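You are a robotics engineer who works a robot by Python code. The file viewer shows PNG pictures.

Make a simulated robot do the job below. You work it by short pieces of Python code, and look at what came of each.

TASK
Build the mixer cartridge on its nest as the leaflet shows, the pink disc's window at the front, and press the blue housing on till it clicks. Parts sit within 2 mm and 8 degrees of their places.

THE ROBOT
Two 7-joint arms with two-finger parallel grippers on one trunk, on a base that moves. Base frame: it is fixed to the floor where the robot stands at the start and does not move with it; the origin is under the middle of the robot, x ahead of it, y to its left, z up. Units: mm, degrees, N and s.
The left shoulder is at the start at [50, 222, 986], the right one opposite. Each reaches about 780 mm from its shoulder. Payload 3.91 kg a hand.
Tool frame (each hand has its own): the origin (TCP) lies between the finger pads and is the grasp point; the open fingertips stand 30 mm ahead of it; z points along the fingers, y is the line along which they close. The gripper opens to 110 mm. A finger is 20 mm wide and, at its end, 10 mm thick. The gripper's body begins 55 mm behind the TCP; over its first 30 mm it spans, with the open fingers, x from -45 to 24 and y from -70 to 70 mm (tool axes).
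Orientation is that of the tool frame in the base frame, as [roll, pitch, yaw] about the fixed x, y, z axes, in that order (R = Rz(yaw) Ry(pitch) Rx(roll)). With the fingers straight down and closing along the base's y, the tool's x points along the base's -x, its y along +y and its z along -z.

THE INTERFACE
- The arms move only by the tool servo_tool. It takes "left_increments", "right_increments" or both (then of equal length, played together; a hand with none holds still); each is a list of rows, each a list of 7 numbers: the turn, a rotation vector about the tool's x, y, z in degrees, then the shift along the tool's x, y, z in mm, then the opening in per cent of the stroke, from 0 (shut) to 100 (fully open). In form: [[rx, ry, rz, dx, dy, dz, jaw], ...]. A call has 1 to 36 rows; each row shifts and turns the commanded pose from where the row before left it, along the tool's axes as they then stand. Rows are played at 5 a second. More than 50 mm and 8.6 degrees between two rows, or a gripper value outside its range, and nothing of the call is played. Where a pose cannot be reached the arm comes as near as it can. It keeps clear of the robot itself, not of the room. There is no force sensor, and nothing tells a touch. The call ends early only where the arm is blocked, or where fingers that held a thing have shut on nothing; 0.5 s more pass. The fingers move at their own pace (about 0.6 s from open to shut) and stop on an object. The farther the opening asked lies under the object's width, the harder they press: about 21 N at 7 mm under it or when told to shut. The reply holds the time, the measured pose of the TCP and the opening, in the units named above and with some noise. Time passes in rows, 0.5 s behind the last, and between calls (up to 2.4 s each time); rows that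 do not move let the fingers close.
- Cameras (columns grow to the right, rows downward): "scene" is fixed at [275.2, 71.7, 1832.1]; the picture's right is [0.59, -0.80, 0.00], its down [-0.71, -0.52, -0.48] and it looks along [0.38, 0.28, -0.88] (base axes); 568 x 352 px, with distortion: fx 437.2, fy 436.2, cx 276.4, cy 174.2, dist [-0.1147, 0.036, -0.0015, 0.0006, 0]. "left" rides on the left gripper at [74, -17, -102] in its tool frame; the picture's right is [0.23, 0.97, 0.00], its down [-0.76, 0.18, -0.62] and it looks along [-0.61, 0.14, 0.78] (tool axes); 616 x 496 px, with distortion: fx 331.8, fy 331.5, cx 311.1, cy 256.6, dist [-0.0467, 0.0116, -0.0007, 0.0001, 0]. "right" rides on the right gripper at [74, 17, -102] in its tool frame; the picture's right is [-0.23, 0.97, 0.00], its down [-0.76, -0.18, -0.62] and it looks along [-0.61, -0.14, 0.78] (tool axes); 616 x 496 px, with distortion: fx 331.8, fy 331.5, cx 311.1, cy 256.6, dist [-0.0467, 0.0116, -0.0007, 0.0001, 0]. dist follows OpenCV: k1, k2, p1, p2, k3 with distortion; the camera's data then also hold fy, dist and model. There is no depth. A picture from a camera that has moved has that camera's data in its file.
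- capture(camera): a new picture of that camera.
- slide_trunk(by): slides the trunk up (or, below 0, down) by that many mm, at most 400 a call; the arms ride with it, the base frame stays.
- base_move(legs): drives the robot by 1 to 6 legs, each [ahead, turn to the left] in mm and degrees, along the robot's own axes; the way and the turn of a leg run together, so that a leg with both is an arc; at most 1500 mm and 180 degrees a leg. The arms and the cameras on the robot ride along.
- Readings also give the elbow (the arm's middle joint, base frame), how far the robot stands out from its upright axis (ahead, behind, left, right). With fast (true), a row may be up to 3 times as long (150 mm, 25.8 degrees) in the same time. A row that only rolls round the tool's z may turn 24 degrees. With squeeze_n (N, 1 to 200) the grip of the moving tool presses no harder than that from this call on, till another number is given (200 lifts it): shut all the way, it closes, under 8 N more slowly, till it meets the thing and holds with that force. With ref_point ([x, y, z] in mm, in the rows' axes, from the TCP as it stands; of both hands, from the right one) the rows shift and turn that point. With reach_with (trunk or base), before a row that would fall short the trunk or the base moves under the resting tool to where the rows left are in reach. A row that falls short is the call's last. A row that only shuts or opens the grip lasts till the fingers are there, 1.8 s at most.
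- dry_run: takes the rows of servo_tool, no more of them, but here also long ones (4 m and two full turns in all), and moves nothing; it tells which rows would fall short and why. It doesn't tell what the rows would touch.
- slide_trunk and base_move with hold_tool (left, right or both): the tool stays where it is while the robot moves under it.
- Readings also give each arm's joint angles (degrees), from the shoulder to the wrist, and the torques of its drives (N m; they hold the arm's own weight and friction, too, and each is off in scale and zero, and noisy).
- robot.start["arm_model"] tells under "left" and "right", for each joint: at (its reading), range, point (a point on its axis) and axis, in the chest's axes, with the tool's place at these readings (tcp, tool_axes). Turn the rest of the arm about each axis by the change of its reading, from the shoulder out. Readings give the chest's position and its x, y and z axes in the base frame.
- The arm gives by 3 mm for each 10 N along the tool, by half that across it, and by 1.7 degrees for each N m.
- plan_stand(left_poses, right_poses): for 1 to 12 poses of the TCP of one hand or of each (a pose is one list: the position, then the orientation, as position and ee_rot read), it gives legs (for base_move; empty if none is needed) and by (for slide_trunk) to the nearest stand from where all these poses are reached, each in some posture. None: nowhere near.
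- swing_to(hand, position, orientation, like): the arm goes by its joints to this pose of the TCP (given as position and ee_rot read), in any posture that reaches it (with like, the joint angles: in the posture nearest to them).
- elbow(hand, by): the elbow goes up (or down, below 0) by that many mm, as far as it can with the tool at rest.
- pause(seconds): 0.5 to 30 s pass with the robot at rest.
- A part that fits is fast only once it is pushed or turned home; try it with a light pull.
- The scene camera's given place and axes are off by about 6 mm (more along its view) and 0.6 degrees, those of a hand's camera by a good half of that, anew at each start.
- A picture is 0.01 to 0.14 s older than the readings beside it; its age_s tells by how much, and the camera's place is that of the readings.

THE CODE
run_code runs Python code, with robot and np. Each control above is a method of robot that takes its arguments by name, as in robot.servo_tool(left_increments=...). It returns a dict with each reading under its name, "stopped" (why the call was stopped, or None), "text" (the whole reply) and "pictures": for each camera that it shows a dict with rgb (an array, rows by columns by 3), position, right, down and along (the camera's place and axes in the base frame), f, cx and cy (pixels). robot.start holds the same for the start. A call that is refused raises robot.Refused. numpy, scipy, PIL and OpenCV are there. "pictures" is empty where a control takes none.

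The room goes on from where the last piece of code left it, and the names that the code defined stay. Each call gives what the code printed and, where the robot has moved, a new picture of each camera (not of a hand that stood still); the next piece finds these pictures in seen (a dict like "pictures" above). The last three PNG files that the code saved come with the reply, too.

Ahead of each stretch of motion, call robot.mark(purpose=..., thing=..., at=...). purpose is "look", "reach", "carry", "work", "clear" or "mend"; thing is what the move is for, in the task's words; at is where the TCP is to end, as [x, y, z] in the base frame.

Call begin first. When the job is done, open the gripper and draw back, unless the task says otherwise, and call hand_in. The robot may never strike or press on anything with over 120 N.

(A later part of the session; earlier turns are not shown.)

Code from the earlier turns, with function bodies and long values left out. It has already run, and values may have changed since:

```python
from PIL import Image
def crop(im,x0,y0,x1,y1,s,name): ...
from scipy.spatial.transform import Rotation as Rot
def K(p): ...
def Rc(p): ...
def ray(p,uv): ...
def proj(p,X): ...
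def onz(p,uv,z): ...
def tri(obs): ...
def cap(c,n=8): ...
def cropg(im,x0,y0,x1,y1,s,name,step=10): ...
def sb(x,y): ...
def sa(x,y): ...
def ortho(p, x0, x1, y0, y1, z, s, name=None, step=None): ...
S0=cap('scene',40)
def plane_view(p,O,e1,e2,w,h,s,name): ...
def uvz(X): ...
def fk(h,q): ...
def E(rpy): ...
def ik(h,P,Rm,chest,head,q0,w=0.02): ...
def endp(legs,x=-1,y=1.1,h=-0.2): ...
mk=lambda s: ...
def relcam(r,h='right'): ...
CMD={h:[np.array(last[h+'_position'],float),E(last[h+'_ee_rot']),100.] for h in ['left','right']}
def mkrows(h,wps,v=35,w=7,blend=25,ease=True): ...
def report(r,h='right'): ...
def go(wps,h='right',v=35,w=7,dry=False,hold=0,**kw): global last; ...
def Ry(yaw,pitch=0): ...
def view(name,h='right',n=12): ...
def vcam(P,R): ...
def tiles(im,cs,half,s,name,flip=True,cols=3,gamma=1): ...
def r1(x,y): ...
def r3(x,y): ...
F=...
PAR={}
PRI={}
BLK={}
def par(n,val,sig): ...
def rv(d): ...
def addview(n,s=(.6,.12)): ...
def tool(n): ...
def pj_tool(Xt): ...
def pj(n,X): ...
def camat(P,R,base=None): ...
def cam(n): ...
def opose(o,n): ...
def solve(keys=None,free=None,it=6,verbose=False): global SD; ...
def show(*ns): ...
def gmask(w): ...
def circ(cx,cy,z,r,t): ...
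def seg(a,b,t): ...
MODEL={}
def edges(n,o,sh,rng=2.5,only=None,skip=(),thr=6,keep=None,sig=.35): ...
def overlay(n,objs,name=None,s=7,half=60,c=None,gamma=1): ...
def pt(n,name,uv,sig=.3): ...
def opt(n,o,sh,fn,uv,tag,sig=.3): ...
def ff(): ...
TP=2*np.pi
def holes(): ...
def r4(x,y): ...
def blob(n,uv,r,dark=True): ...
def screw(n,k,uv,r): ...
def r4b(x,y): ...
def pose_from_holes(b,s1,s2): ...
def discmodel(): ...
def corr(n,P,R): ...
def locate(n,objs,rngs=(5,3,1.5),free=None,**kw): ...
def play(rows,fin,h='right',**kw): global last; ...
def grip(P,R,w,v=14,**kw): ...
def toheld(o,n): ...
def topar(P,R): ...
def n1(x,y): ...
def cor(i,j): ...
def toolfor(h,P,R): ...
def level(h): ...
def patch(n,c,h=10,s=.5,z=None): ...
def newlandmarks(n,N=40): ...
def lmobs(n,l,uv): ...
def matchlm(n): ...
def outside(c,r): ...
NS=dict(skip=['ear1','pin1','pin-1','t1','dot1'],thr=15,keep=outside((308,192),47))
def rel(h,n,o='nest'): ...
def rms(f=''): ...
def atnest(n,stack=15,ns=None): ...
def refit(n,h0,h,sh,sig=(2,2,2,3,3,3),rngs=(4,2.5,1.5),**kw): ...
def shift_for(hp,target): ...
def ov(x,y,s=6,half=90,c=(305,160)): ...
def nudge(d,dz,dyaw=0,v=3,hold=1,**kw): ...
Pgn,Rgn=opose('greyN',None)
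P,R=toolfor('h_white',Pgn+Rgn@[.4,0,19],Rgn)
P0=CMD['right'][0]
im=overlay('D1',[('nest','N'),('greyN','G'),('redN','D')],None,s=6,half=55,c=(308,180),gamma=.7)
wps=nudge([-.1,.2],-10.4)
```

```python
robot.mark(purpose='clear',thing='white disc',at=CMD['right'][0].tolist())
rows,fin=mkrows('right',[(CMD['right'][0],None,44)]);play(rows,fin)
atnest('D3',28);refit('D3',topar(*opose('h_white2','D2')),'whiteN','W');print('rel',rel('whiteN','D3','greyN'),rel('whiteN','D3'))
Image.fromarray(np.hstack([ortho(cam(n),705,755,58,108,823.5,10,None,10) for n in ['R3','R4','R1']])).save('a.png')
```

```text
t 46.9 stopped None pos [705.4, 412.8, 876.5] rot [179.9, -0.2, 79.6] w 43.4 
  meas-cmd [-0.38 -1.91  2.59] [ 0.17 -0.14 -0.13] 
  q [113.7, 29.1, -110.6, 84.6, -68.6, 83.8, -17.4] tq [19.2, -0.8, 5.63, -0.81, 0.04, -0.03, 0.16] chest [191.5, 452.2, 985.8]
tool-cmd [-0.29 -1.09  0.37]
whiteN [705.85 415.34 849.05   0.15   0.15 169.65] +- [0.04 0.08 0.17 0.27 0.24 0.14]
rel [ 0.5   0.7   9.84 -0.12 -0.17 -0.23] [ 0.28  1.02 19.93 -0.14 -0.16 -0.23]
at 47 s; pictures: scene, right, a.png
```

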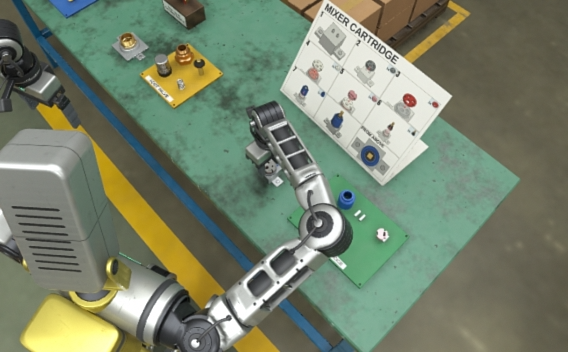

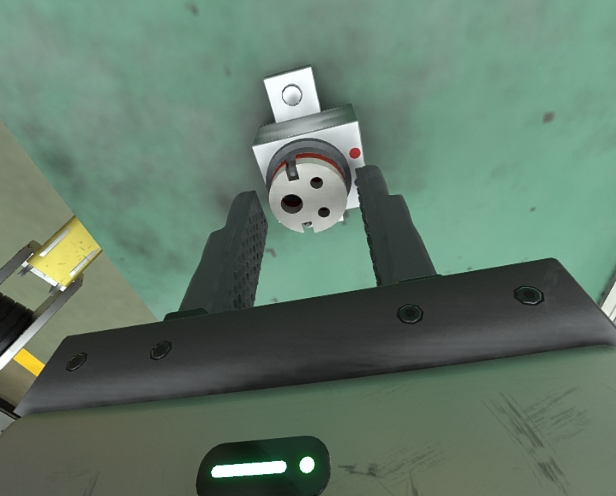

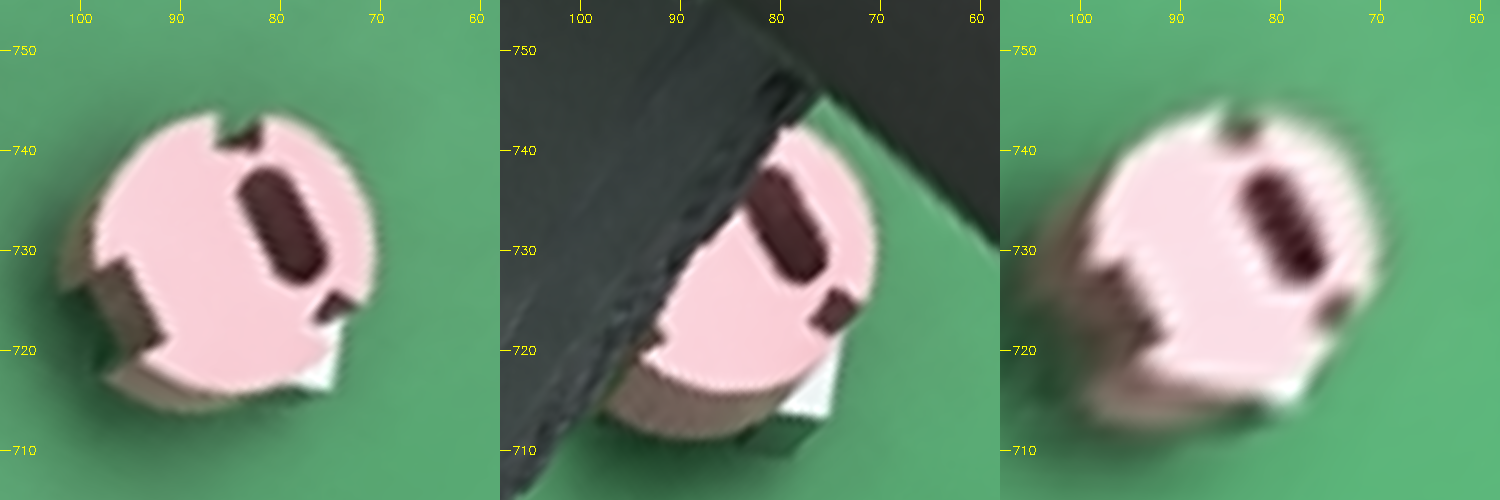

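```python
par('pink',[729.8,84.6,823.5,0,0,-62.5],[3,3,3,.3,.3,5])
# R, win x, win half len, win r, thickness, wide inner, wide half, narrow inner, narrow half, narrow angle
par('K',[14.2,5.5,3.7,2.8,8,10.3,4.6,10.3,2.4,60],[1,1,1,1,2,1,1,1,1,4])
def rz2(X,a): return X@rv([0,0,a]).T
d2=np.radians
MODEL['K']=[]
for nm,a,b in [('f',-47,47),('l',73,158),('r',202,287)]:
    MODEL['K']+=[('rim'+nm,lambda s,t:circ(0,0,0,s[0],t),d2(a),d2(b),None),('bot'+nm,lambda s,t:circ(0,0,-s[4],s[0],t),d2(a),d2(b),.75)]
for g in(1,-1):
    MODEL['K']+=[('w',lambda s,t,g=g:seg([s[1]+g*s[3],-s[2],0],[s[1]+g*s[3],s[2],0],t),0,1,None),('w',lambda s,t,g=g:circ(s[1],g*s[2],0,s[3],g*t),0,np.pi,None),
     ('ws',lambda s,t,g=g:seg([-s[5],g*s[6],0],[-s[0]+.8,g*s[6],0],t),.2,.8,None),('ni',lambda s,t,g=g:rz2(seg([s[7],-s[8],0],[s[7],s[8],0],t),g*s[9]),.15,.85,None)]
    for e in(1,-1): MODEL['K']+=[('ns',lambda s,t,g=g,e=e:rz2(seg([s[7],e*s[8],0],[s[0]-.2,e*s[8],0],t),g*s[9]),.2,.8,None)]
MODEL['K']+=[('wi',lambda s,t:seg([-s[5],-s[6],0],[-s[5],s[6],0],t),.1,.9,None)]
for rng in(2,1.5):
    for n in['R3','R4']: edges(n,'pink','K',rng)
    solve([k for k in BLK if ':pink:' in k],free=['pink','K'])
show('pink','K');rms(':pink')
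Pk=PAR['pink'][:3]+[0,0,24.5+10];Rk=Ry(PAR['pink'][5]+180);P0=CMD['right'][0]
wps=[(P0+[0,0,22],None,44),(P0+[2,-30,45],Ry(84),42),(Pk+[-2,35,55],Ry(113),39),(Pk+[0,0,25],Rk,39),(Pk,Rk,39)]
robot.mark(purpose='reach',thing='pink disc',at=Pk.tolist())
go(wps,v=28,w=8)
E1=view('E1',n=16);addview('E1')
print(matchlm('E1'));locate('E1',[('pink','K')],rngs=(5,3,1.5));overlay('E1',[('pink','K')],'a.png',s=8,half=60);
```

```text
pink [729.8   84.73 823.74  -0.03  -0.05 -62.26] +- [0.11 0.14 0.24 0.28 0.27 0.36]
K [13.99  5.54  3.4   2.89  8.07  9.96  4.85 10.07  2.34 59.89] +- [0.05 0.1  0.14 0.09 0.17 0.16 0.12 0.11 0.1  0.54]
{'e:R3:pink:K': (82, 0.1), 'e:R4:pink:K': (34, 0.1)} lm 0
t 50.5 stopped None pos [730.7, 82.8, 859.4] rot [-179.9, 0.2, 117.6] w 40.7 
  meas-cmd [ 0.9  -1.93  1.16] [-0.22 -0.   -0.14] 
  q [115.4, 68.1, -113.2, 78.7, -81.3, 92.5, -97.4] tq [12.97, -6.07, 5.77, 0.8, -0.04, -0.1, 0.2] chest [192.1, 450.1, 987.3]
4
at 50 s; pictures: scene, right, a.png
```

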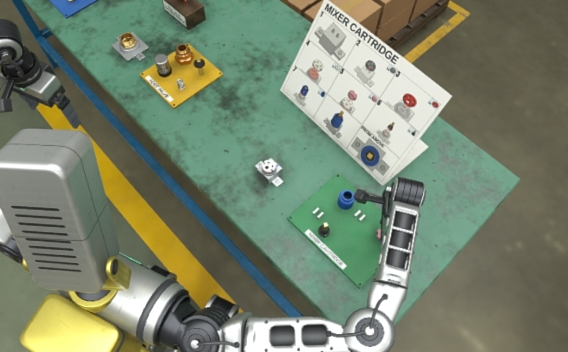

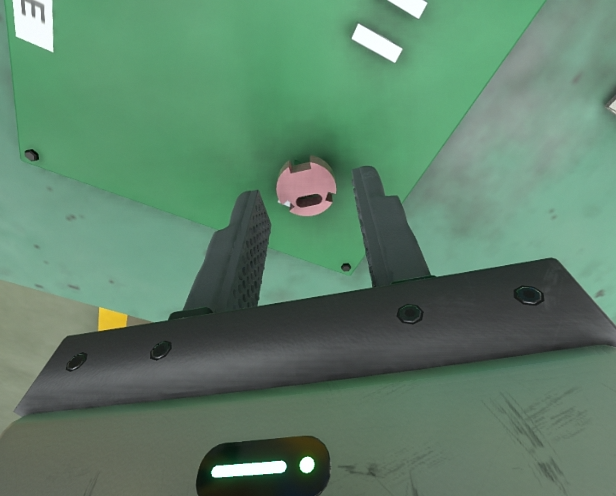

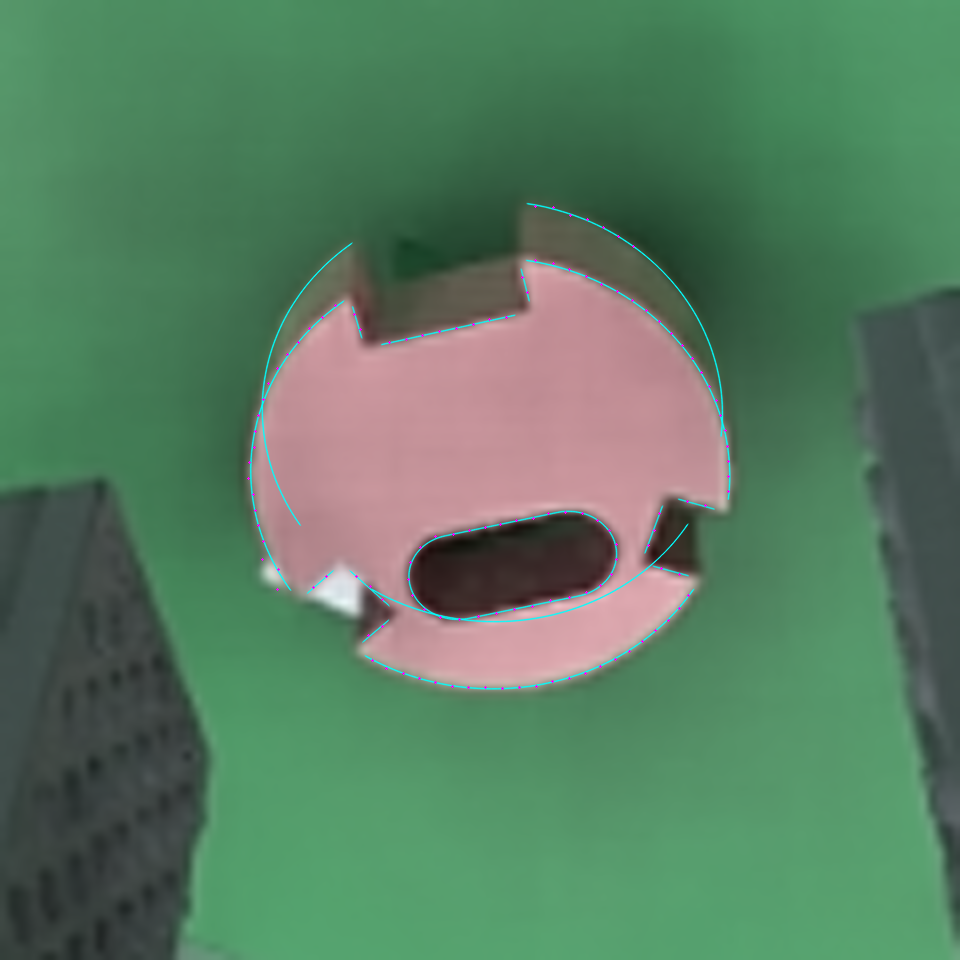

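```python
screw('E1','FR',(31.5,155),9);screw('E1','BR',(346,267),5.5);matchlm('E1')
for rng in(2,1.5): edges('E1','tray','T',rng);edges('E1','pink','K',rng);solve(it=4)
show('he','pink','K');hp=toheld('pink','E1');print(hp,tool('E1')[0]-CMD['right'][0]);rms(':E1')
assert np.abs(hp[:2]).max()<3.5 and abs(hp[2]+34.5)<3
P=shift_for(hp,[hp[0]*.3,hp[1]*.2,-24.0])
robot.mark(purpose='reach',thing='pink disc',at=P.tolist())
grip(P,None,0,v=6,squeeze_n=14)
E2=view('E2',n=16);addview('E2');matchlm('E2');locate('E2',[('tray','T')],rngs=(4,1.5))
refit('E2',toheld('pink','E2'),'h_pink','K');print(toheld('pink','E2'));rms(':E2')
overlay('E2',[('h_pink','K')],'a.png',s=8,half=55);
```

```text
he [-1.67  0.93 -3.04  0.14 -0.33 -0.08] +- [0.15 0.12 0.36 0.03 0.03 0.05]
pink [729.7   84.7  823.53  -0.1   -0.05 -62.3 ] +- [0.23 0.25 0.42 0.23 0.23 0.2 ]
K [13.99  5.53  3.44  2.94  8.08  9.93  4.86 10.05  2.35 59.78] +- [0.03 0.05 0.07 0.04 0.13 0.07 0.07 0.07 0.06 0.3 ]
[   1.54    1.11  -35.43   -0.08   -0.05 -179.88] [ 1.6  -0.76  0.73]
{'e:E1:pink:K': (128, 0.11), 'q:E1:tray:FR': (2, 0.17), 'q:E1:tray:BR': (2, 0.01), 'e:E1:tray:T': (90, 0.22)} lm 4
t 52.5 stopped None pos [728.2, 84.0, 847.1] rot [-179.9, 0.3, 117.6] w 27.0 
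  meas-cmd [-0.31 -1.26  0.29] [-0.31 -0.05 -0.14] 
  q [114.2, 69.0, -113.4, 80.2, -81.8, 90.9, -96.7] tq [13.1, -6.43, 5.77, 0.49, 0.03, -0.01, 0.17] chest [192.0, 450.1, 987.3]
h_pink [  -0.76   -0.02  -22.9     0.05   -0.16 -179.96] +- [0.2  0.05 0.37 0.41 0.42 0.27]
[  -0.76   -0.97  -23.14   -0.04   -0.06 -179.83]
{'e:E2:tray:T': (100, 0.12), 'e:E2:h_pink:K': (100, 0.1)} lm 3
at 53 s; pictures: scene, right, a.png
```

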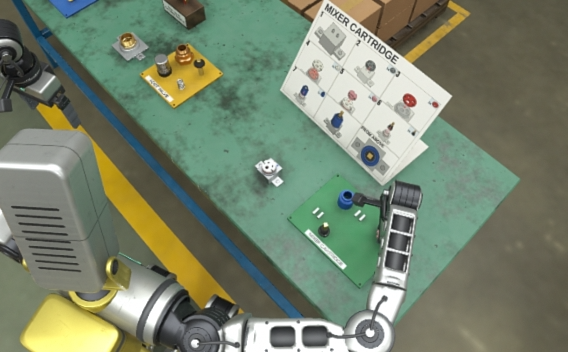

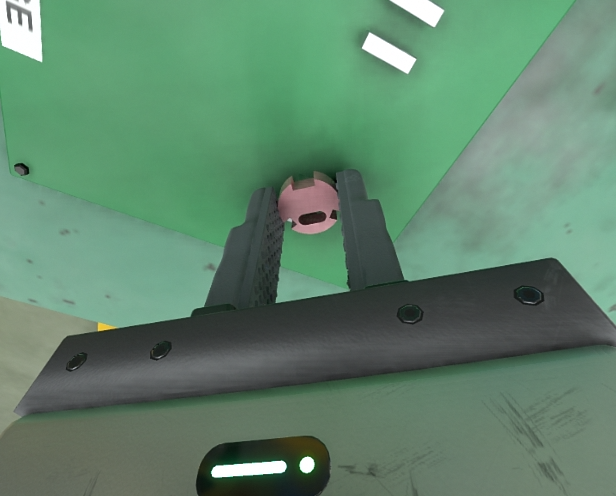

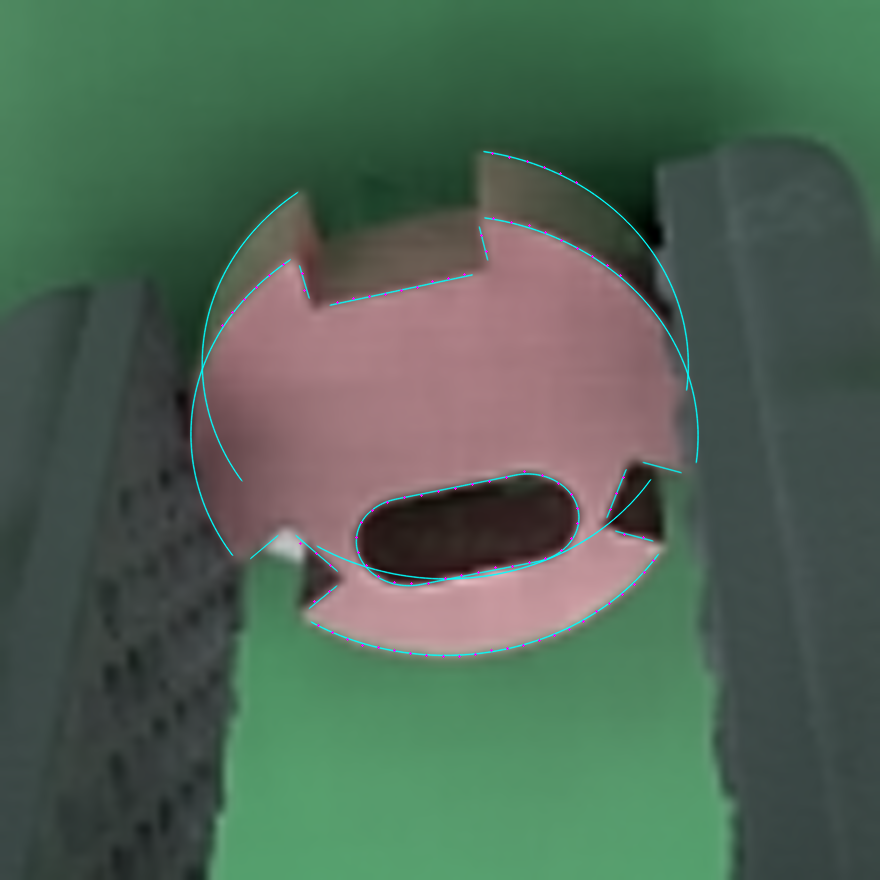

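```python
level('h_pink');PAR['h_pink'][2]=-23.0;BLK.pop('e:E2:h_pink:K')
Pn,Rn=opose('nest',None)
P,R=toolfor('h_pink',Pn+Rn@[.15,.1,33.5],Rn);P0=CMD['right'][0];print(Rot.from_matrix(R).as_euler('xyz',degrees=True))
wps=[(P0+[0,0,25],None,None),(P0+[-1,20,68],Ry(105),None),([722,190,922],Ry(68),None),(P+[0,-28,24],Ry(0),None),(P+[0,0,10],R,None),(P,R,None)]
robot.mark(purpose='carry',thing='pink disc',at=P.tolist())
go(wps,v=24,w=8,hold=1)
NS3=dict(skip=['pin1','pin-1','t0'],thr=15,keep=outside((308,178),45))
atnest('F1',36,NS3);refit('F1','h_pink','h_pink1','K');print('rel',rel('h_pink1','F1'));rms(':F1')
overlay('F1',[('nest','N'),('whiteN','W')],'a.png',s=5,half=100,c=(305,165));
```

```text
[179.98   0.01 -10.16]
t 56.7 stopped None pos [707.9, 416.4, 886.4] rot [-179.8, -0.1, -10.0] w 27.0 
  meas-cmd [0.99 0.23 0.8 ] [ 0.19 -0.15  0.16] 
  q [117.7, 27.4, -114.9, 83.5, -64.4, 82.3, 70.4] tq [18.41, -0.86, 5.21, -1.31, 0.06, 0.06, 0.2] chest [192.0, 450.1, 987.8]
tool-cmd [-0.33 -0.91  0.49]
h_pink1 [  -0.72   -0.04  -22.84    0.28   -0.75 -180.08] +- [0.21 0.06 0.38 0.42 0.44 0.27]
rel [ 0.21  0.99 34.15 -0.51  0.92 -0.02]
{'e:F1:nest:N': (177, 0.22), 'e:F1:h_pink1:K': (99, 0.14)} lm 1
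at 57 s; pictures: scene, right, a.png
```

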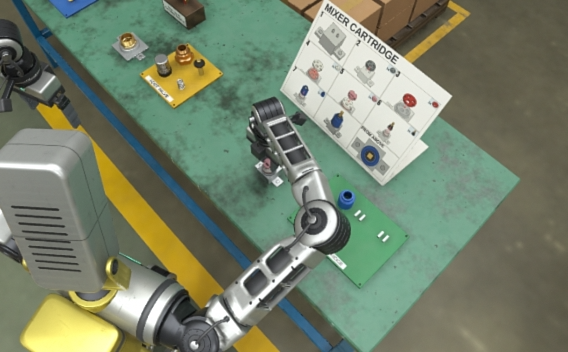

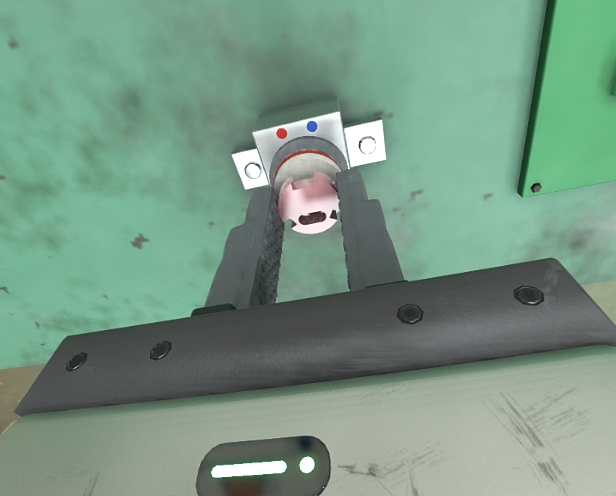

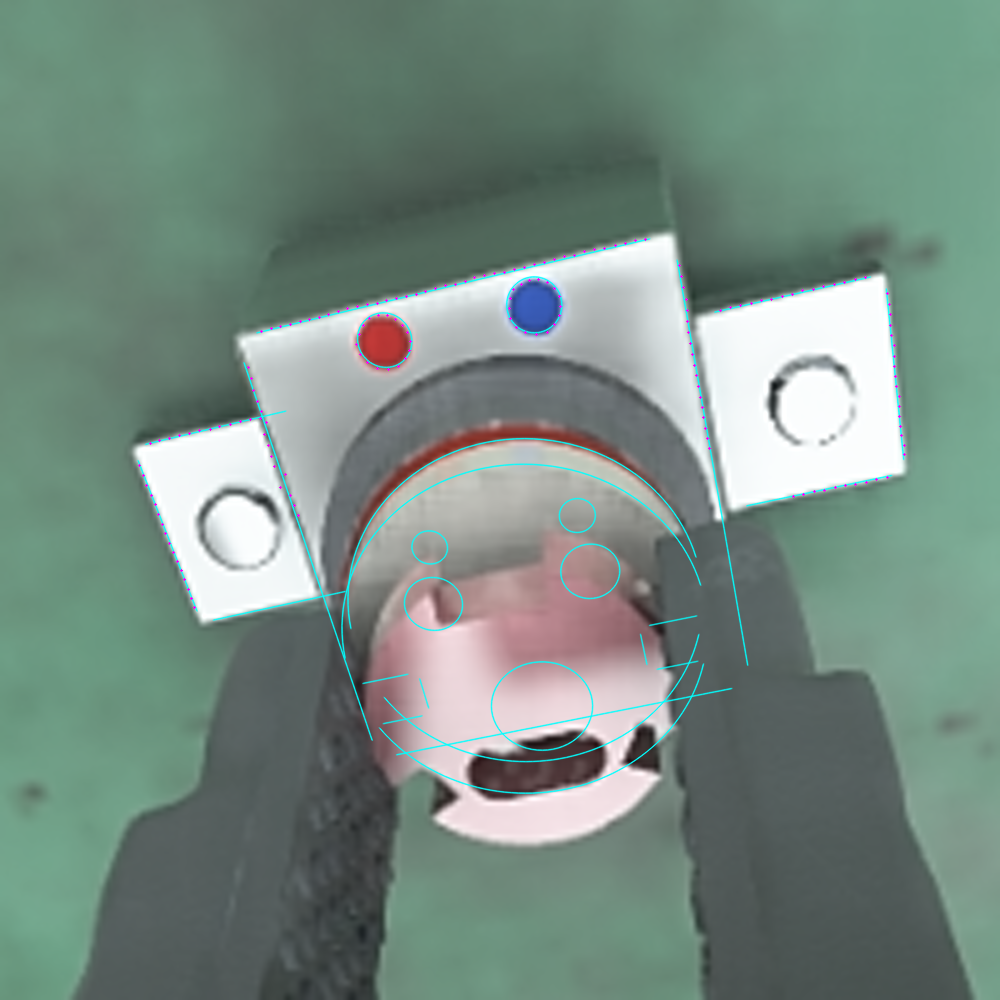

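```python
screw('F1','FL',(536,187),6.5);solve([k for k in BLK if ':F1:' in k],free=['vF1']);newlandmarks('F1');print('rel',rel('h_pink1','F1'))
wps=nudge([.05,.75],-6.6)
robot.mark(purpose='carry',thing='pink disc',at=wps[-1][0].tolist())
go(wps,v=2.5)
atnest('F2',36,NS3);refit('F2','h_pink1','h_pink2','K');print('rel',rel('h_pink2','F2'));rms(':F2')
overlay('F2',[],'a.png',s=8,half=60,c=(308,185),gamma=.9);
```

```text
rel [ 0.19  1.   34.21 -0.51  0.93  0.03]
t 57.7 stopped None pos [706.8, 414.5, 880.5] rot [-179.8, -0.1, -10.0] w 27.0 
  meas-cmd [-0.29 -2.4   1.5 ] [ 0.19 -0.15  0.16] 
  q [117.0, 27.3, -115.1, 83.6, -64.8, 81.7, 70.6] tq [18.29, -0.34, 4.93, -0.6, -0.03, -0.04, 0.2] chest [191.7, 452.1, 987.3]
tool-cmd [-0.24 -0.92  1.3 ]
h_pink2 [  -0.71   -0.02  -22.9     0.11   -0.11 -179.99] +- [0.21 0.06 0.38 0.44 0.45 0.27]
rel [ 0.05  0.2  28.3  -0.36  0.29  0.06]
{'e:F2:nest:N': (172, 0.22), 'e:F2:h_pink2:K': (100, 0.14)} lm 30
at 58 s; pictures: scene, right, a.png
```

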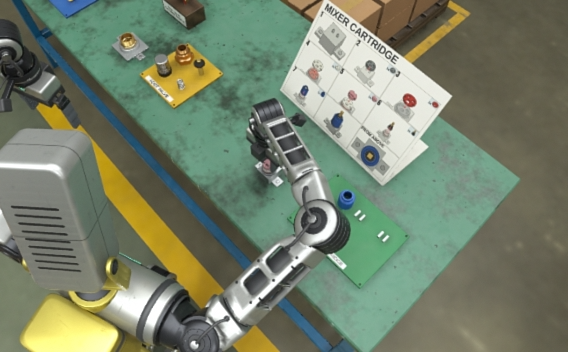

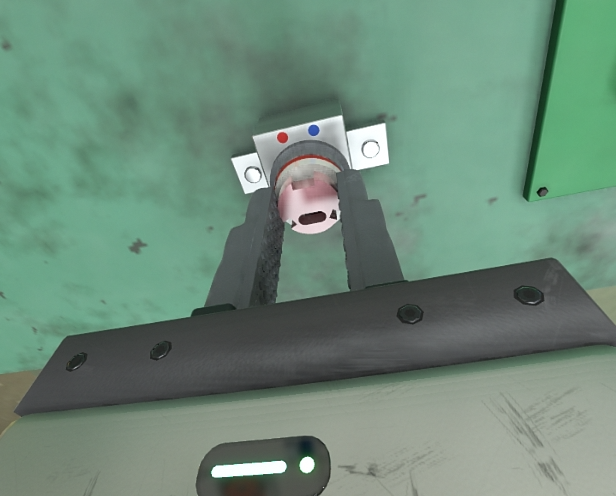

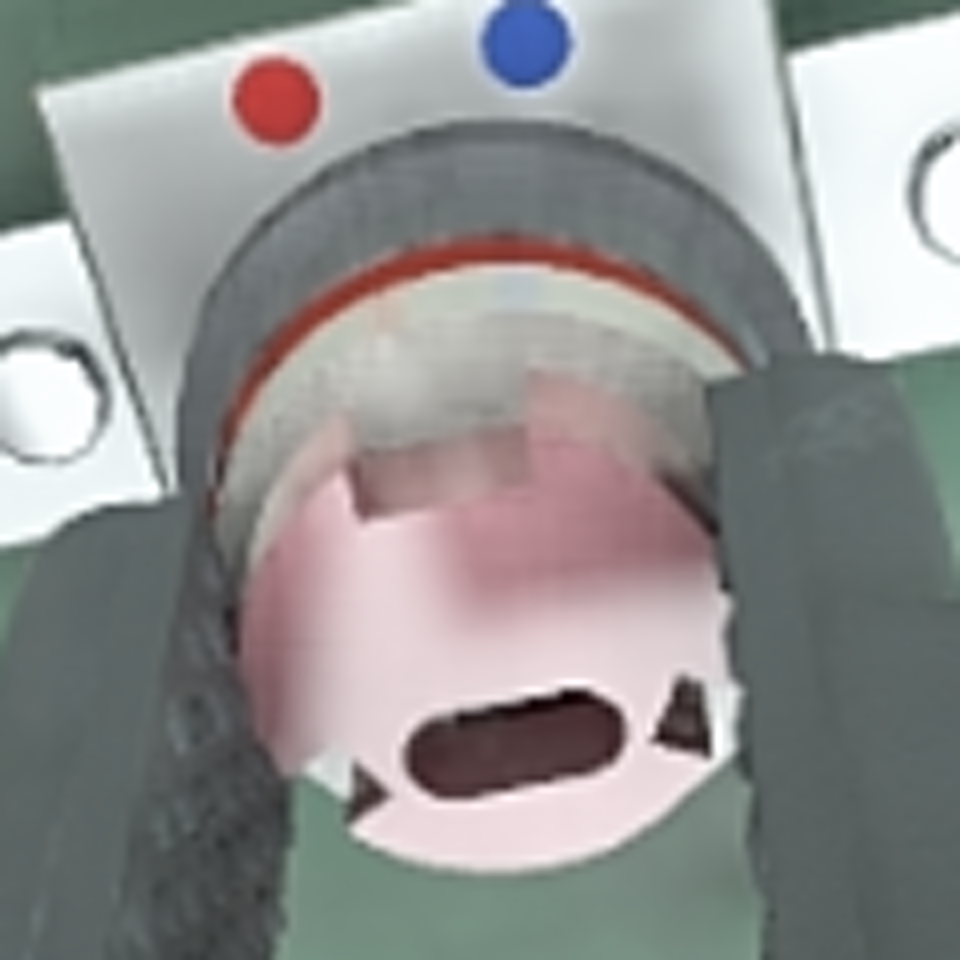

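```python
robot.mark(purpose='clear',thing='pink disc',at=CMD['right'][0].tolist())
rows,fin=mkrows('right',[(CMD['right'][0],None,37)]);play(rows,fin)
atnest('F3',36,NS3);refit('F3',topar(*opose('h_pink2','F2')),'pinkN','K',sig=(2,2,2,.2,.2,3));print('rel',rel('pinkN','F3'))
# stem: origin on the flange's top; Rf, tf, Rc, hc, Rt, ht, square half, top, dot r
par('stem',[681.1,177.1,818.3,0,0,54],[3,3,3,.2,.2,5])
par('S',[14.3,4,11.2,17,8.5,21,4.5,40.8,12.8,.4],[1,2,1,3,1.5,3,.7,3,1,.4])
MODEL['S']=[('fl',lambda s,t:circ(0,0,0,s[0],t),0,TP,-.05),('fb',lambda s,t:circ(0,0,-s[1],s[0],t),0,TP,.6),('cb',lambda s,t:circ(0,0,0,s[2],t),0,TP,.4),('ct',lambda s,t:circ(0,0,s[3],s[2],t),0,TP,.3),('kt',lambda s,t:circ(0,0,s[5],s[4],t),0,TP,-.3)]
for k in range(4):
    MODEL['S']+=[('sq',lambda s,t,k=k:rz2(seg([s[6],-s[6],s[7]],[s[6],s[6],s[7]],t),90*k),.15,.85,None),('sb',lambda s,t,k=k:rz2(seg([s[6],-s[6],s[5]],[s[6],s[6],s[5]],t),90*k),.1,.9,.35)]
def t8(x,y): return (62-60+(x+.5)/8-.5,88-60+(y+.5)/8-.5)
for n,u in[('R1',F['s_dot'][0]),('R3',F['s_dot'][1]),('A1',t8(471,688))]: opt(n,'stem','S',lambda s:[-s[8],0,s[9]],u,'dot')
for n,u in[('R1',F['s_top'][0]),('R3',F['s_top'][1])]: opt(n,'stem','S',lambda s:[0,0,s[7]],u,'top')
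opt('A1','stem','S',lambda s:[s[6],-s[6],s[5]],t8(364,366),'c1',.5);opt('A1','stem','S',lambda s:[-s[6],-s[6],s[5]],t8(328,547),'c2',.5)
sk=lambda:[k for k in BLK if ':stem:' in k]
solve(sk(),free=['stem','S']);show('stem','S')
for rng in(3,2,1.5):
    for n in['R3','A1','A2']: edges(n,'stem','S',rng)
    solve(sk(),free=['stem','S'])
show('stem','S');rms(':stem')
Image.fromarray(np.hstack([overlay('R3',[('stem','S')],s=6,half=55,gamma=.6),overlay('A1',[('stem','S')],s=6,half=55,c=(62,88),gamma=.6)])).save('a.png')
```

```text
t 58.4 stopped None pos [707.4, 415.2, 879.7] rot [-179.8, -0.1, -10.0] w 37.1 
  meas-cmd [ 0.31 -1.7   0.7 ] [ 0.19 -0.15  0.16] 
  q [117.0, 27.4, -115.1, 83.8, -64.8, 81.6, 70.7] tq [17.95, -1.71, 5.28, -0.78, -0.1, -0.12, 0.2] chest [191.8, 452.1, 987.2]
tool-cmd [-0.74 -1.28  0.12]
pinkN [705.52 415.83 857.36   0.23  -0.35 169.73] +- [0.11 0.05 0.21 0.18 0.18 0.23]
rel [ 0.69  0.65 28.26 -0.3   0.31 -0.15]
stem [680.93 177.17 818.66   0.     0.    54.14] +- [0.21 0.24 0.86 0.2  0.2  1.43]
S [14.3   4.   11.2  17.    8.5  22.55  4.31 40.49 12.91  0.38] +- [1.   2.   1.   3.   1.5  2.95 0.7  1.07 0.27 0.39]
stem [680.98 177.16 817.84   0.     0.07  54.18] +- [0.07 0.07 0.67 0.12 0.12 0.68]
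S [14.96  1.28 10.69 13.85  8.77 17.59  4.64 42.23 13.    0.59] +- [0.08 0.71 0.09 0.73 0.05 0.69 0.04 0.68 0.18 0.38]
{'q:R1:stem:dot': (2, 0.26), 'q:R3:stem:dot': (2, 0.19), 'q:A1:stem:dot': (2, 93.68), 'q:R1:stem:top': (2, 0.67), 'q:R3:stem:top': (2, 0.42), 'q:A1:stem:c1': (2, 106.25), 'q:A1:stem:c2': (2, 104.79), 'e:R3:stem:S': (134, 0.15), 'e:A1:stem:S': (6, 0.91), 'e:A2:stem:S': (7, 0.65)} lm 0
at 58 s; pictures: scene, right, a.png
```

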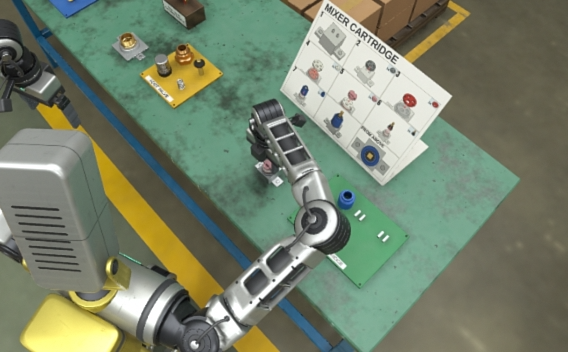

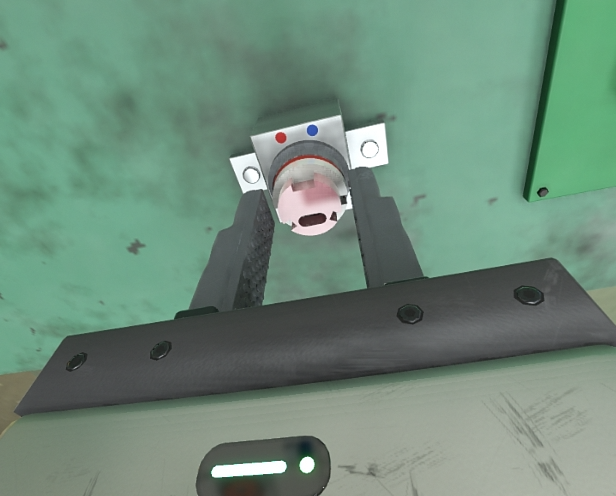

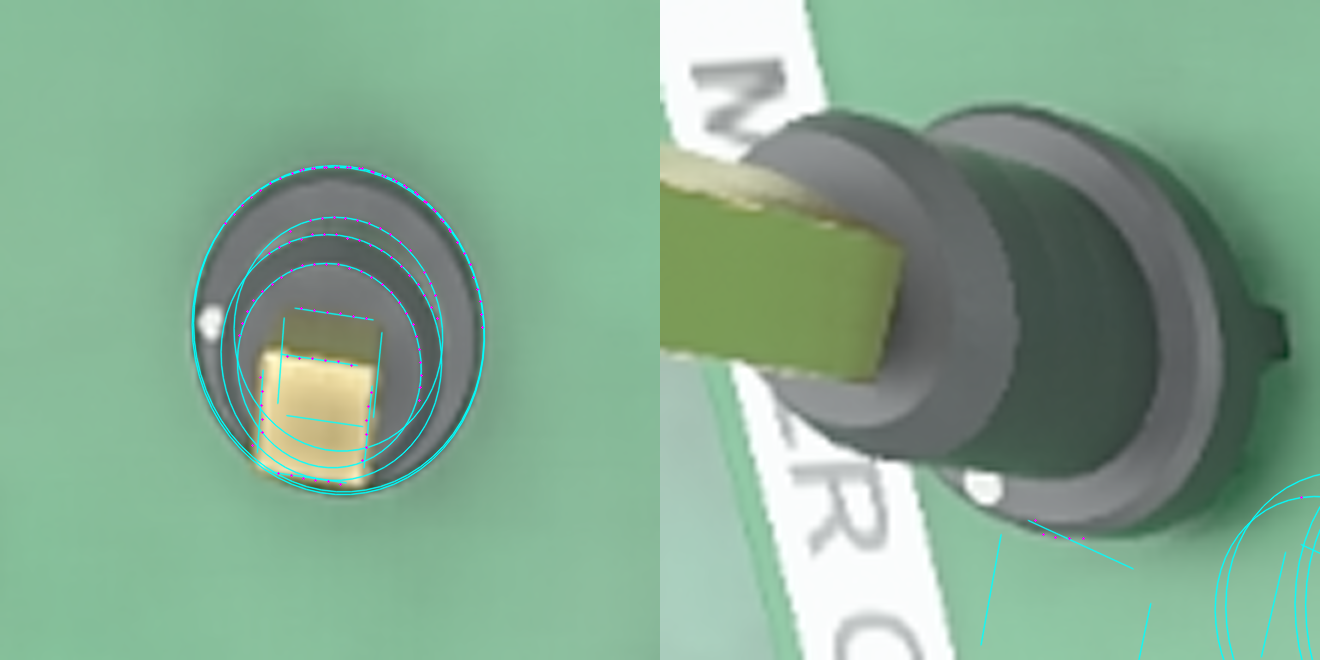

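```python
S1=cap('scene',12)
Image.fromarray(np.hstack([ortho(p,590,830,30,310,790,2.4,None,50) for p in (S0,S1)])).save('b.png')
for k in sk():
    if ':A' in k or k[0]=='e': del BLK[k]
old=PAR['stem'].copy()
c=onz(cam('A1'),t8(572,467),818.3)[0];print(c,c-old[:3])
PAR['S'][:]=PRI['S'][0];PAR['stem'][2]=818.3
par('stem2',[c[0],c[1],818.3,0,0,54],[3,3,.5,.2,.2,30])
opt('A1','stem2','S',lambda s:[-s[8],0,s[9]],t8(471,688),'dot')
opt('A1','stem2','S',lambda s:[s[6],-s[6],s[5]],t8(364,366),'c1',.5);opt('A1','stem2','S',lambda s:[-s[6],-s[6],s[5]],t8(328,547),'c2',.5)
sk=lambda:[k for k in BLK if ':stem' in k]
solve(sk(),free=['stem','stem2','S'],it=20);show('stem2','S')
Image.fromarray(np.hstack([overlay('C1',[('stem2','S')],s=6,half=55,gamma=.6),overlay('A1',[('stem2','S')],s=6,half=55,c=(62,88),gamma=.6)])).save('a.png')
for n in ['R4','R5','R6','N1']: print(n,pj(n,old[:3]),pj(n,PAR['stem2'][:3]))
```

```text
[656.3  205.77 818.3 ] [-24.68  28.6    0.46]
stem2 [653.76 206.16 818.32   0.03  -0.01  50.77] +- [0.63 0.25 0.49 0.2  0.2  1.42]
S [14.3   4.   11.2  17.    8.5  17.48  4.61 40.64 12.85  0.48] +- [1.   2.   1.   3.   1.5  0.59 0.13 1.04 0.22 0.39]
R4 [[437.72  78.56]] [[446.64 -37.03]]
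R5 [[460.71  86.47]] [[475.26 -58.76]]
R6 [[457.44  94.75]] [[471.13 -47.45]]
N1 [[376.13 355.52]] [[339.75 346.08]]
at 58 s; pictures: b.png, a.png
```

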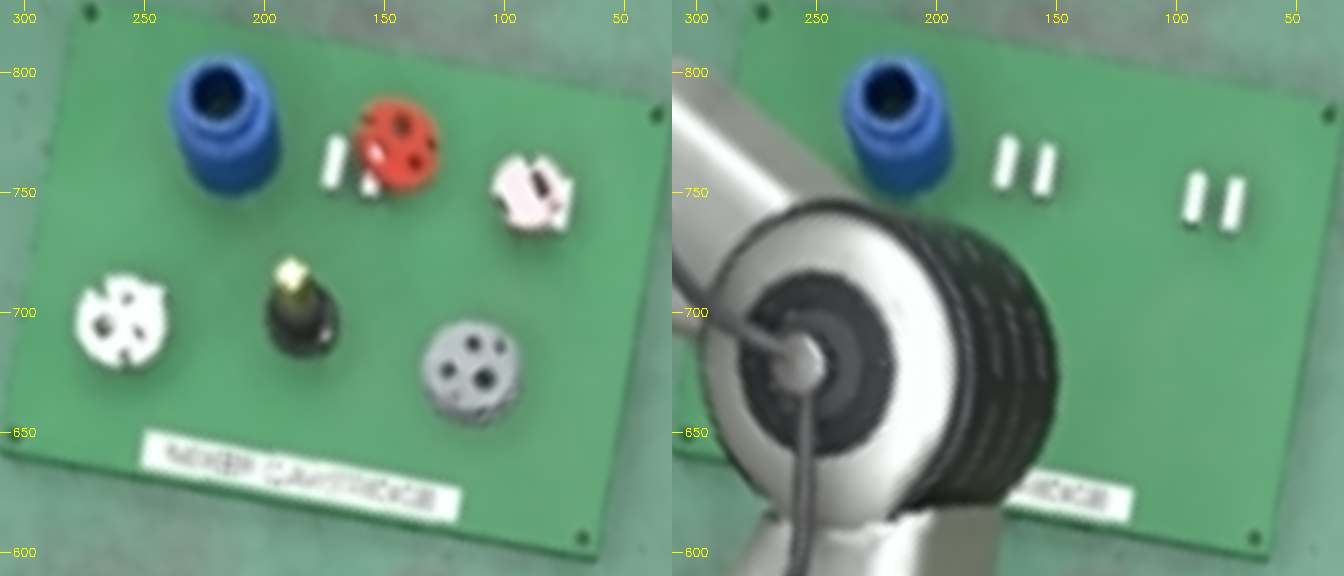

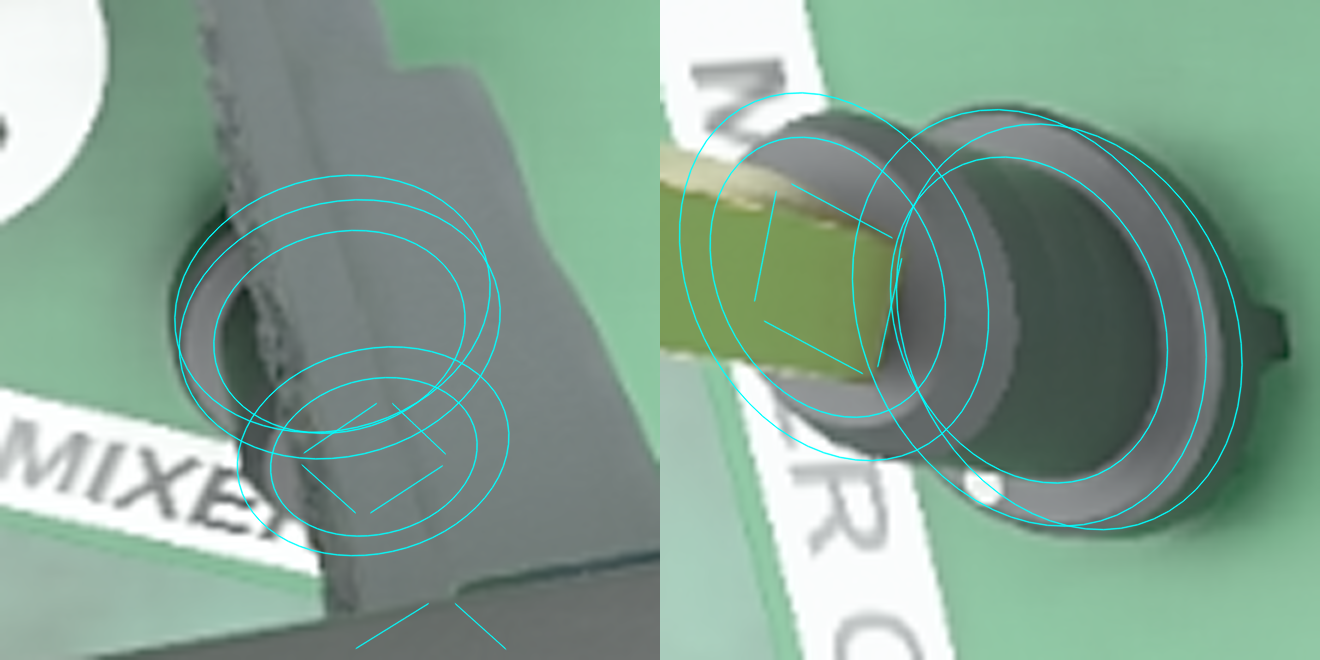

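```python
PAR['S'][:]=[15,4,10.7,13,8,17,4.6,41,12.9,.5];PRI['S'][0][:]=PAR['S']
PRI['stem2'][1][2]=3
BLK['x:stemz']=(['stem','stem2'],lambda:PAR['stem'][2:3]-PAR['stem2'][2:3],.03,100)
solve(sk(),free=['stem','stem2'])
for rng in(2.5,2,1.5,1.2):
    edges('R3','stem','S',rng)
    for n in['A1','A2','C1']: edges(n,'stem2','S',rng)
    edges('R4','stem2','S',rng)
    solve(sk(),free=['stem','stem2','S'])
show('stem','stem2','S');rms(':stem')
Image.fromarray(np.hstack([overlay('R3',[('stem','S')],s=6,half=55,gamma=.6),overlay('A1',[('stem2','S')],s=6,half=55,c=(62,88),gamma=.6)])).save('a.png')
Ps,Rs=opose('stem2',None);L=(onz(cam('A1'),[t8(872,455),t8(880,517)],PAR['tray'][2])-Ps)@Rs;print(L,np.degrees(np.arctan2(L[:,1],L[:,0])),np.hypot(L[:,0],L[:,1]))
L=(onz(cam('R1'),[r1(655,407)],PAR['tray'][2]+1)-PAR['stem'][:3])@opose('stem',None)[1];print(L,np.degrees(np.arctan2(L[:,1],L[:,0])))
```

```text
stem [681.12 176.98 817.8   -0.2   -0.07  53.82] +- [0.04 0.05 0.09 0.11 0.11 0.65]
stem2 [653.41 206.1  817.8    0.     0.17  50.69] +- [0.06 0.03 0.09 0.11 0.17 0.7 ]
S [15.21  4.82 10.74 14.25  8.96 17.66  4.53 41.87 12.8   0.64] +- [0.03 0.06 0.04 0.07 0.02 0.07 0.03 0.43 0.12 0.23]
{'q:R1:stem:dot': (2, 0.43), 'q:R3:stem:dot': (2, 0.19), 'q:R1:stem:top': (2, 0.48), 'q:R3:stem:top': (2, 0.37), 'q:A1:stem2:dot': (2, 0.23), 'q:A1:stem2:c1': (2, 0.57), 'q:A1:stem2:c2': (2, 0.22), 'x:stemz': (1, 0.0), 'e:R3:stem:S': (135, 0.36), 'e:A1:stem2:S': (167, 0.26), 'e:A2:stem2:S': (177, 0.25), 'e:C1:stem2:S': (17, 0.32), 'e:R4:stem2:S': (13, 0.5)} lm 0
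[[  8.53 -11.42 -10.11]
 [  5.5  -12.92 -10.11]] [-53.24 -66.96] [14.25 14.04]
[[ 5.93 12.47 -9.1 ]] [64.59]
at 58 s; pictures: a.png
```

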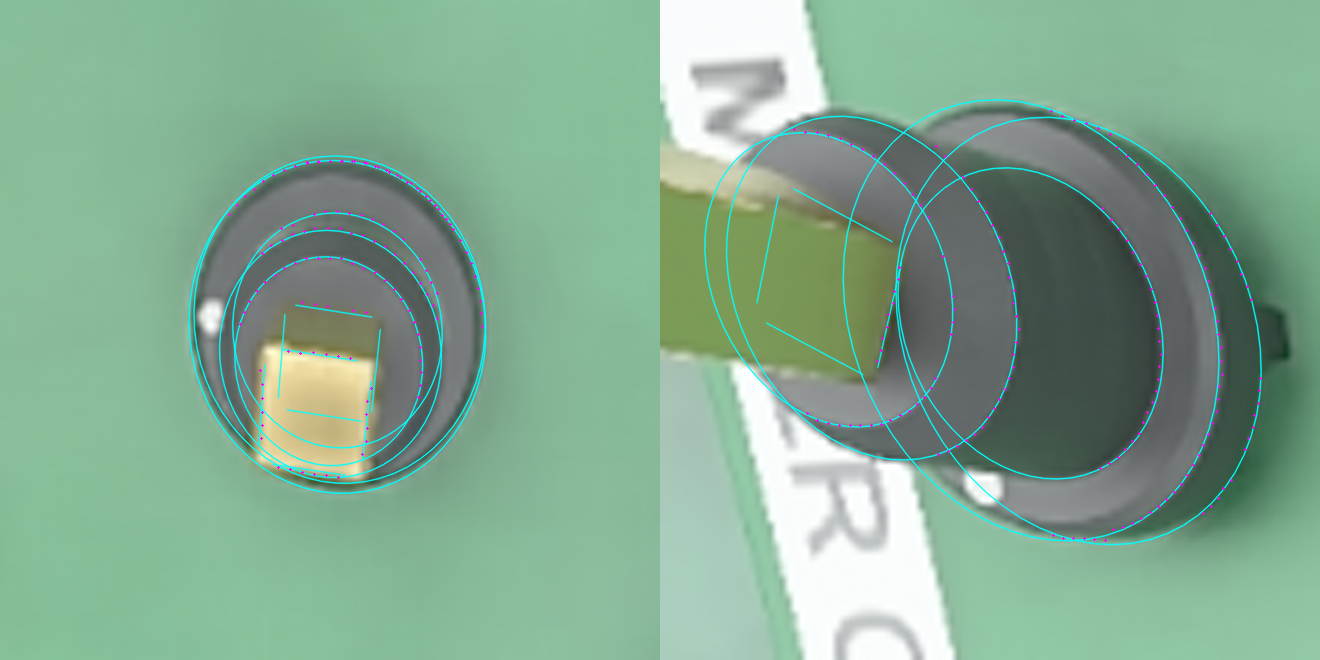

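```python
Ps=np.r_[PAR['stem2'][:2],898];Rs=Ry(PAR['stem2'][5]-90);P0=CMD['right'][0]
wps=[(P0+[0,0,22],None,37),(P0+[-5,-25,44],Ry(-14),35),(Ps+[6,25,22],Ry(-36),28),(Ps+[0,0,8],Rs,28),(Ps,Rs,28)]
robot.mark(purpose='reach',thing='stem',at=Ps.tolist())
go(wps,v=26,w=8)
G1=view('G1',n=16);addview('G1')
print(matchlm('G1'));locate('G1',[('tray','T')],rngs=(4,1.5));print(matchlm('G1'));locate('G1',[('tray','T')],rngs=(1.5,))
Image.fromarray(np.hstack([overlay('G1',[('stem2','S')],s=6,half=55,gamma=.6),overlay('G1',[],s=6,half=55,c=pj('G1',PAR['stem2'][:3])[0],gamma=.6)])).save('a.png')
```

```text
t 61.0 stopped None pos [653.8, 202.8, 897.8] rot [179.9, -0.1, -39.3] w 27.9 
  meas-cmd [ 0.39 -3.3  -0.2 ] [-0.14 -0.01  0.01] 
  q [134.4, 65.2, -125.3, 106.0, -72.1, 91.2, 86.1] tq [11.19, -8.57, 5.62, -0.22, -0.01, -0.02, 0.13] chest [191.9, 451.6, 985.0]
5
5
at 61 s; pictures: scene, right, a.png
```

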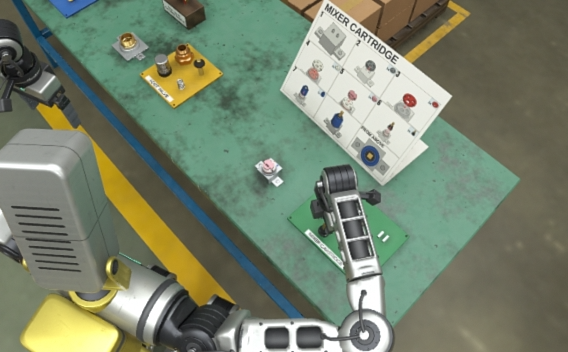

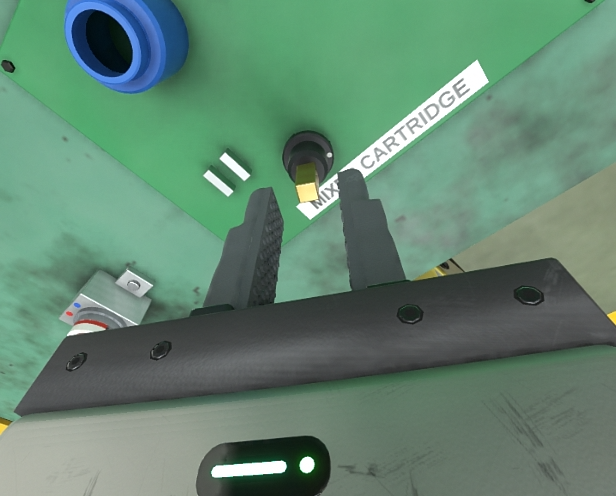

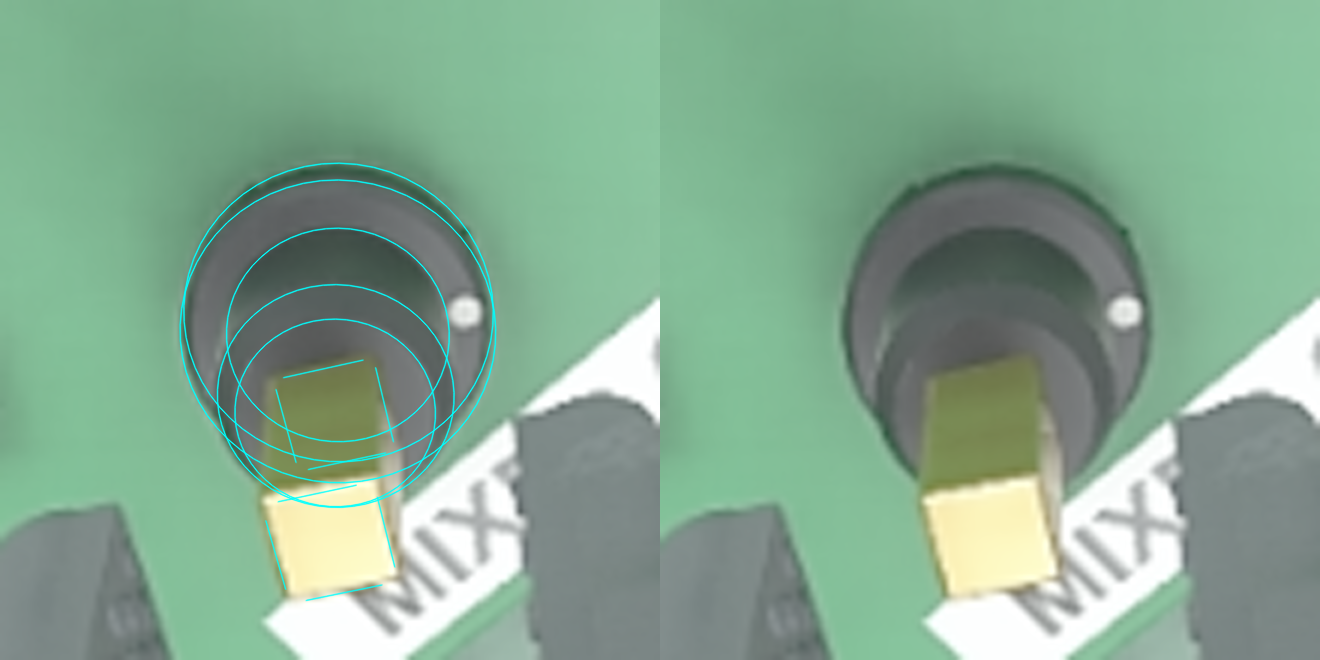

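```python
s=PAR['S'];par('S',np.r_[15,5,s[2:7],41.5,s[8:],14.5,4.3],[1,1,1,3,1.5,3,.7,3,1,.4,1,.5])
MODEL['S']=[('fl',lambda s,t:circ(0,0,0,s[10],t),0,TP,-.05),('fb',lambda s,t:circ(0,0,-s[1],s[0],t),0,TP,.3),('cb',lambda s,t:circ(0,0,0,s[2],t),0,TP,.6),('ct',lambda s,t:circ(0,0,s[3],s[2],t),0,TP,.3),('kt',lambda s,t:circ(0,0,s[5],s[4],t),0,TP,-.3),('dot',lambda s,t:circ(-s[8],0,s[9],1.5,t),0,TP,None)]
for k in range(4):
    MODEL['S']+=[('sq',lambda s,t,k=k:rz2(seg([s[11],-s[11],s[7]],[s[11],s[11],s[7]],t),90*k),.15,.85,None),('sb',lambda s,t,k=k:rz2(seg([s[6],-s[6],s[5]],[s[6],s[6],s[5]],t),90*k),.1,.9,.35)]
for o in('stem','stem2'): PRI[o][1][3:5]=.03
for rng in(2,1.5,1.2,1.):
    edges('R3','stem','S',rng)
    for n in['A1','A2','C1','G1']: edges(n,'stem2','S',rng,thr=4,skip=['dot'] if n!='G1' else [])
    solve(sk(),free=['stem','stem2','S'])
show('stem','stem2','S');rms(':stem2');print(toheld('stem2','G1'),tool('G1')[0]-CMD['right'][0])
Image.fromarray(np.hstack([overlay('G1',[('stem2','S')],s=7,half=48,gamma=.6),overlay('A1',[('stem2','S')],s=7,half=48,c=(66,88),gamma=.6)])).save('a.png')
```

```text
stem [681.12 177.01 818.26  -0.01  -0.    53.8 ] +- [0.03 0.03 0.07 0.03 0.03 0.49]
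stem2 [653.7  205.99 818.26   0.     0.01  50.53] +- [0.03 0.02 0.06 0.03 0.03 0.52]
S [14.91  5.34 10.78 14.14  8.96 17.45  4.49 40.6  12.71  0.56 15.25  4.51] +- [0.03 0.09 0.03 0.05 0.02 0.07 0.05 0.13 0.08 0.21 0.03 0.03]
{'q:A1:stem2:dot': (2, 0.11), 'q:A1:stem2:c1': (2, 0.63), 'q:A1:stem2:c2': (2, 0.21), 'e:A1:stem2:S': (179, 0.3), 'e:A2:stem2:S': (186, 0.22), 'e:C1:stem2:S': (18, 0.52), 'e:R4:stem2:S': (13, 0.71), 'e:G1:stem2:S': (157, 0.24)} lm 0
[ -1.26   1.41 -79.13  -0.02   0.23  89.83] [ 0.11 -1.82 -0.61]
at 61 s; pictures: a.png
```

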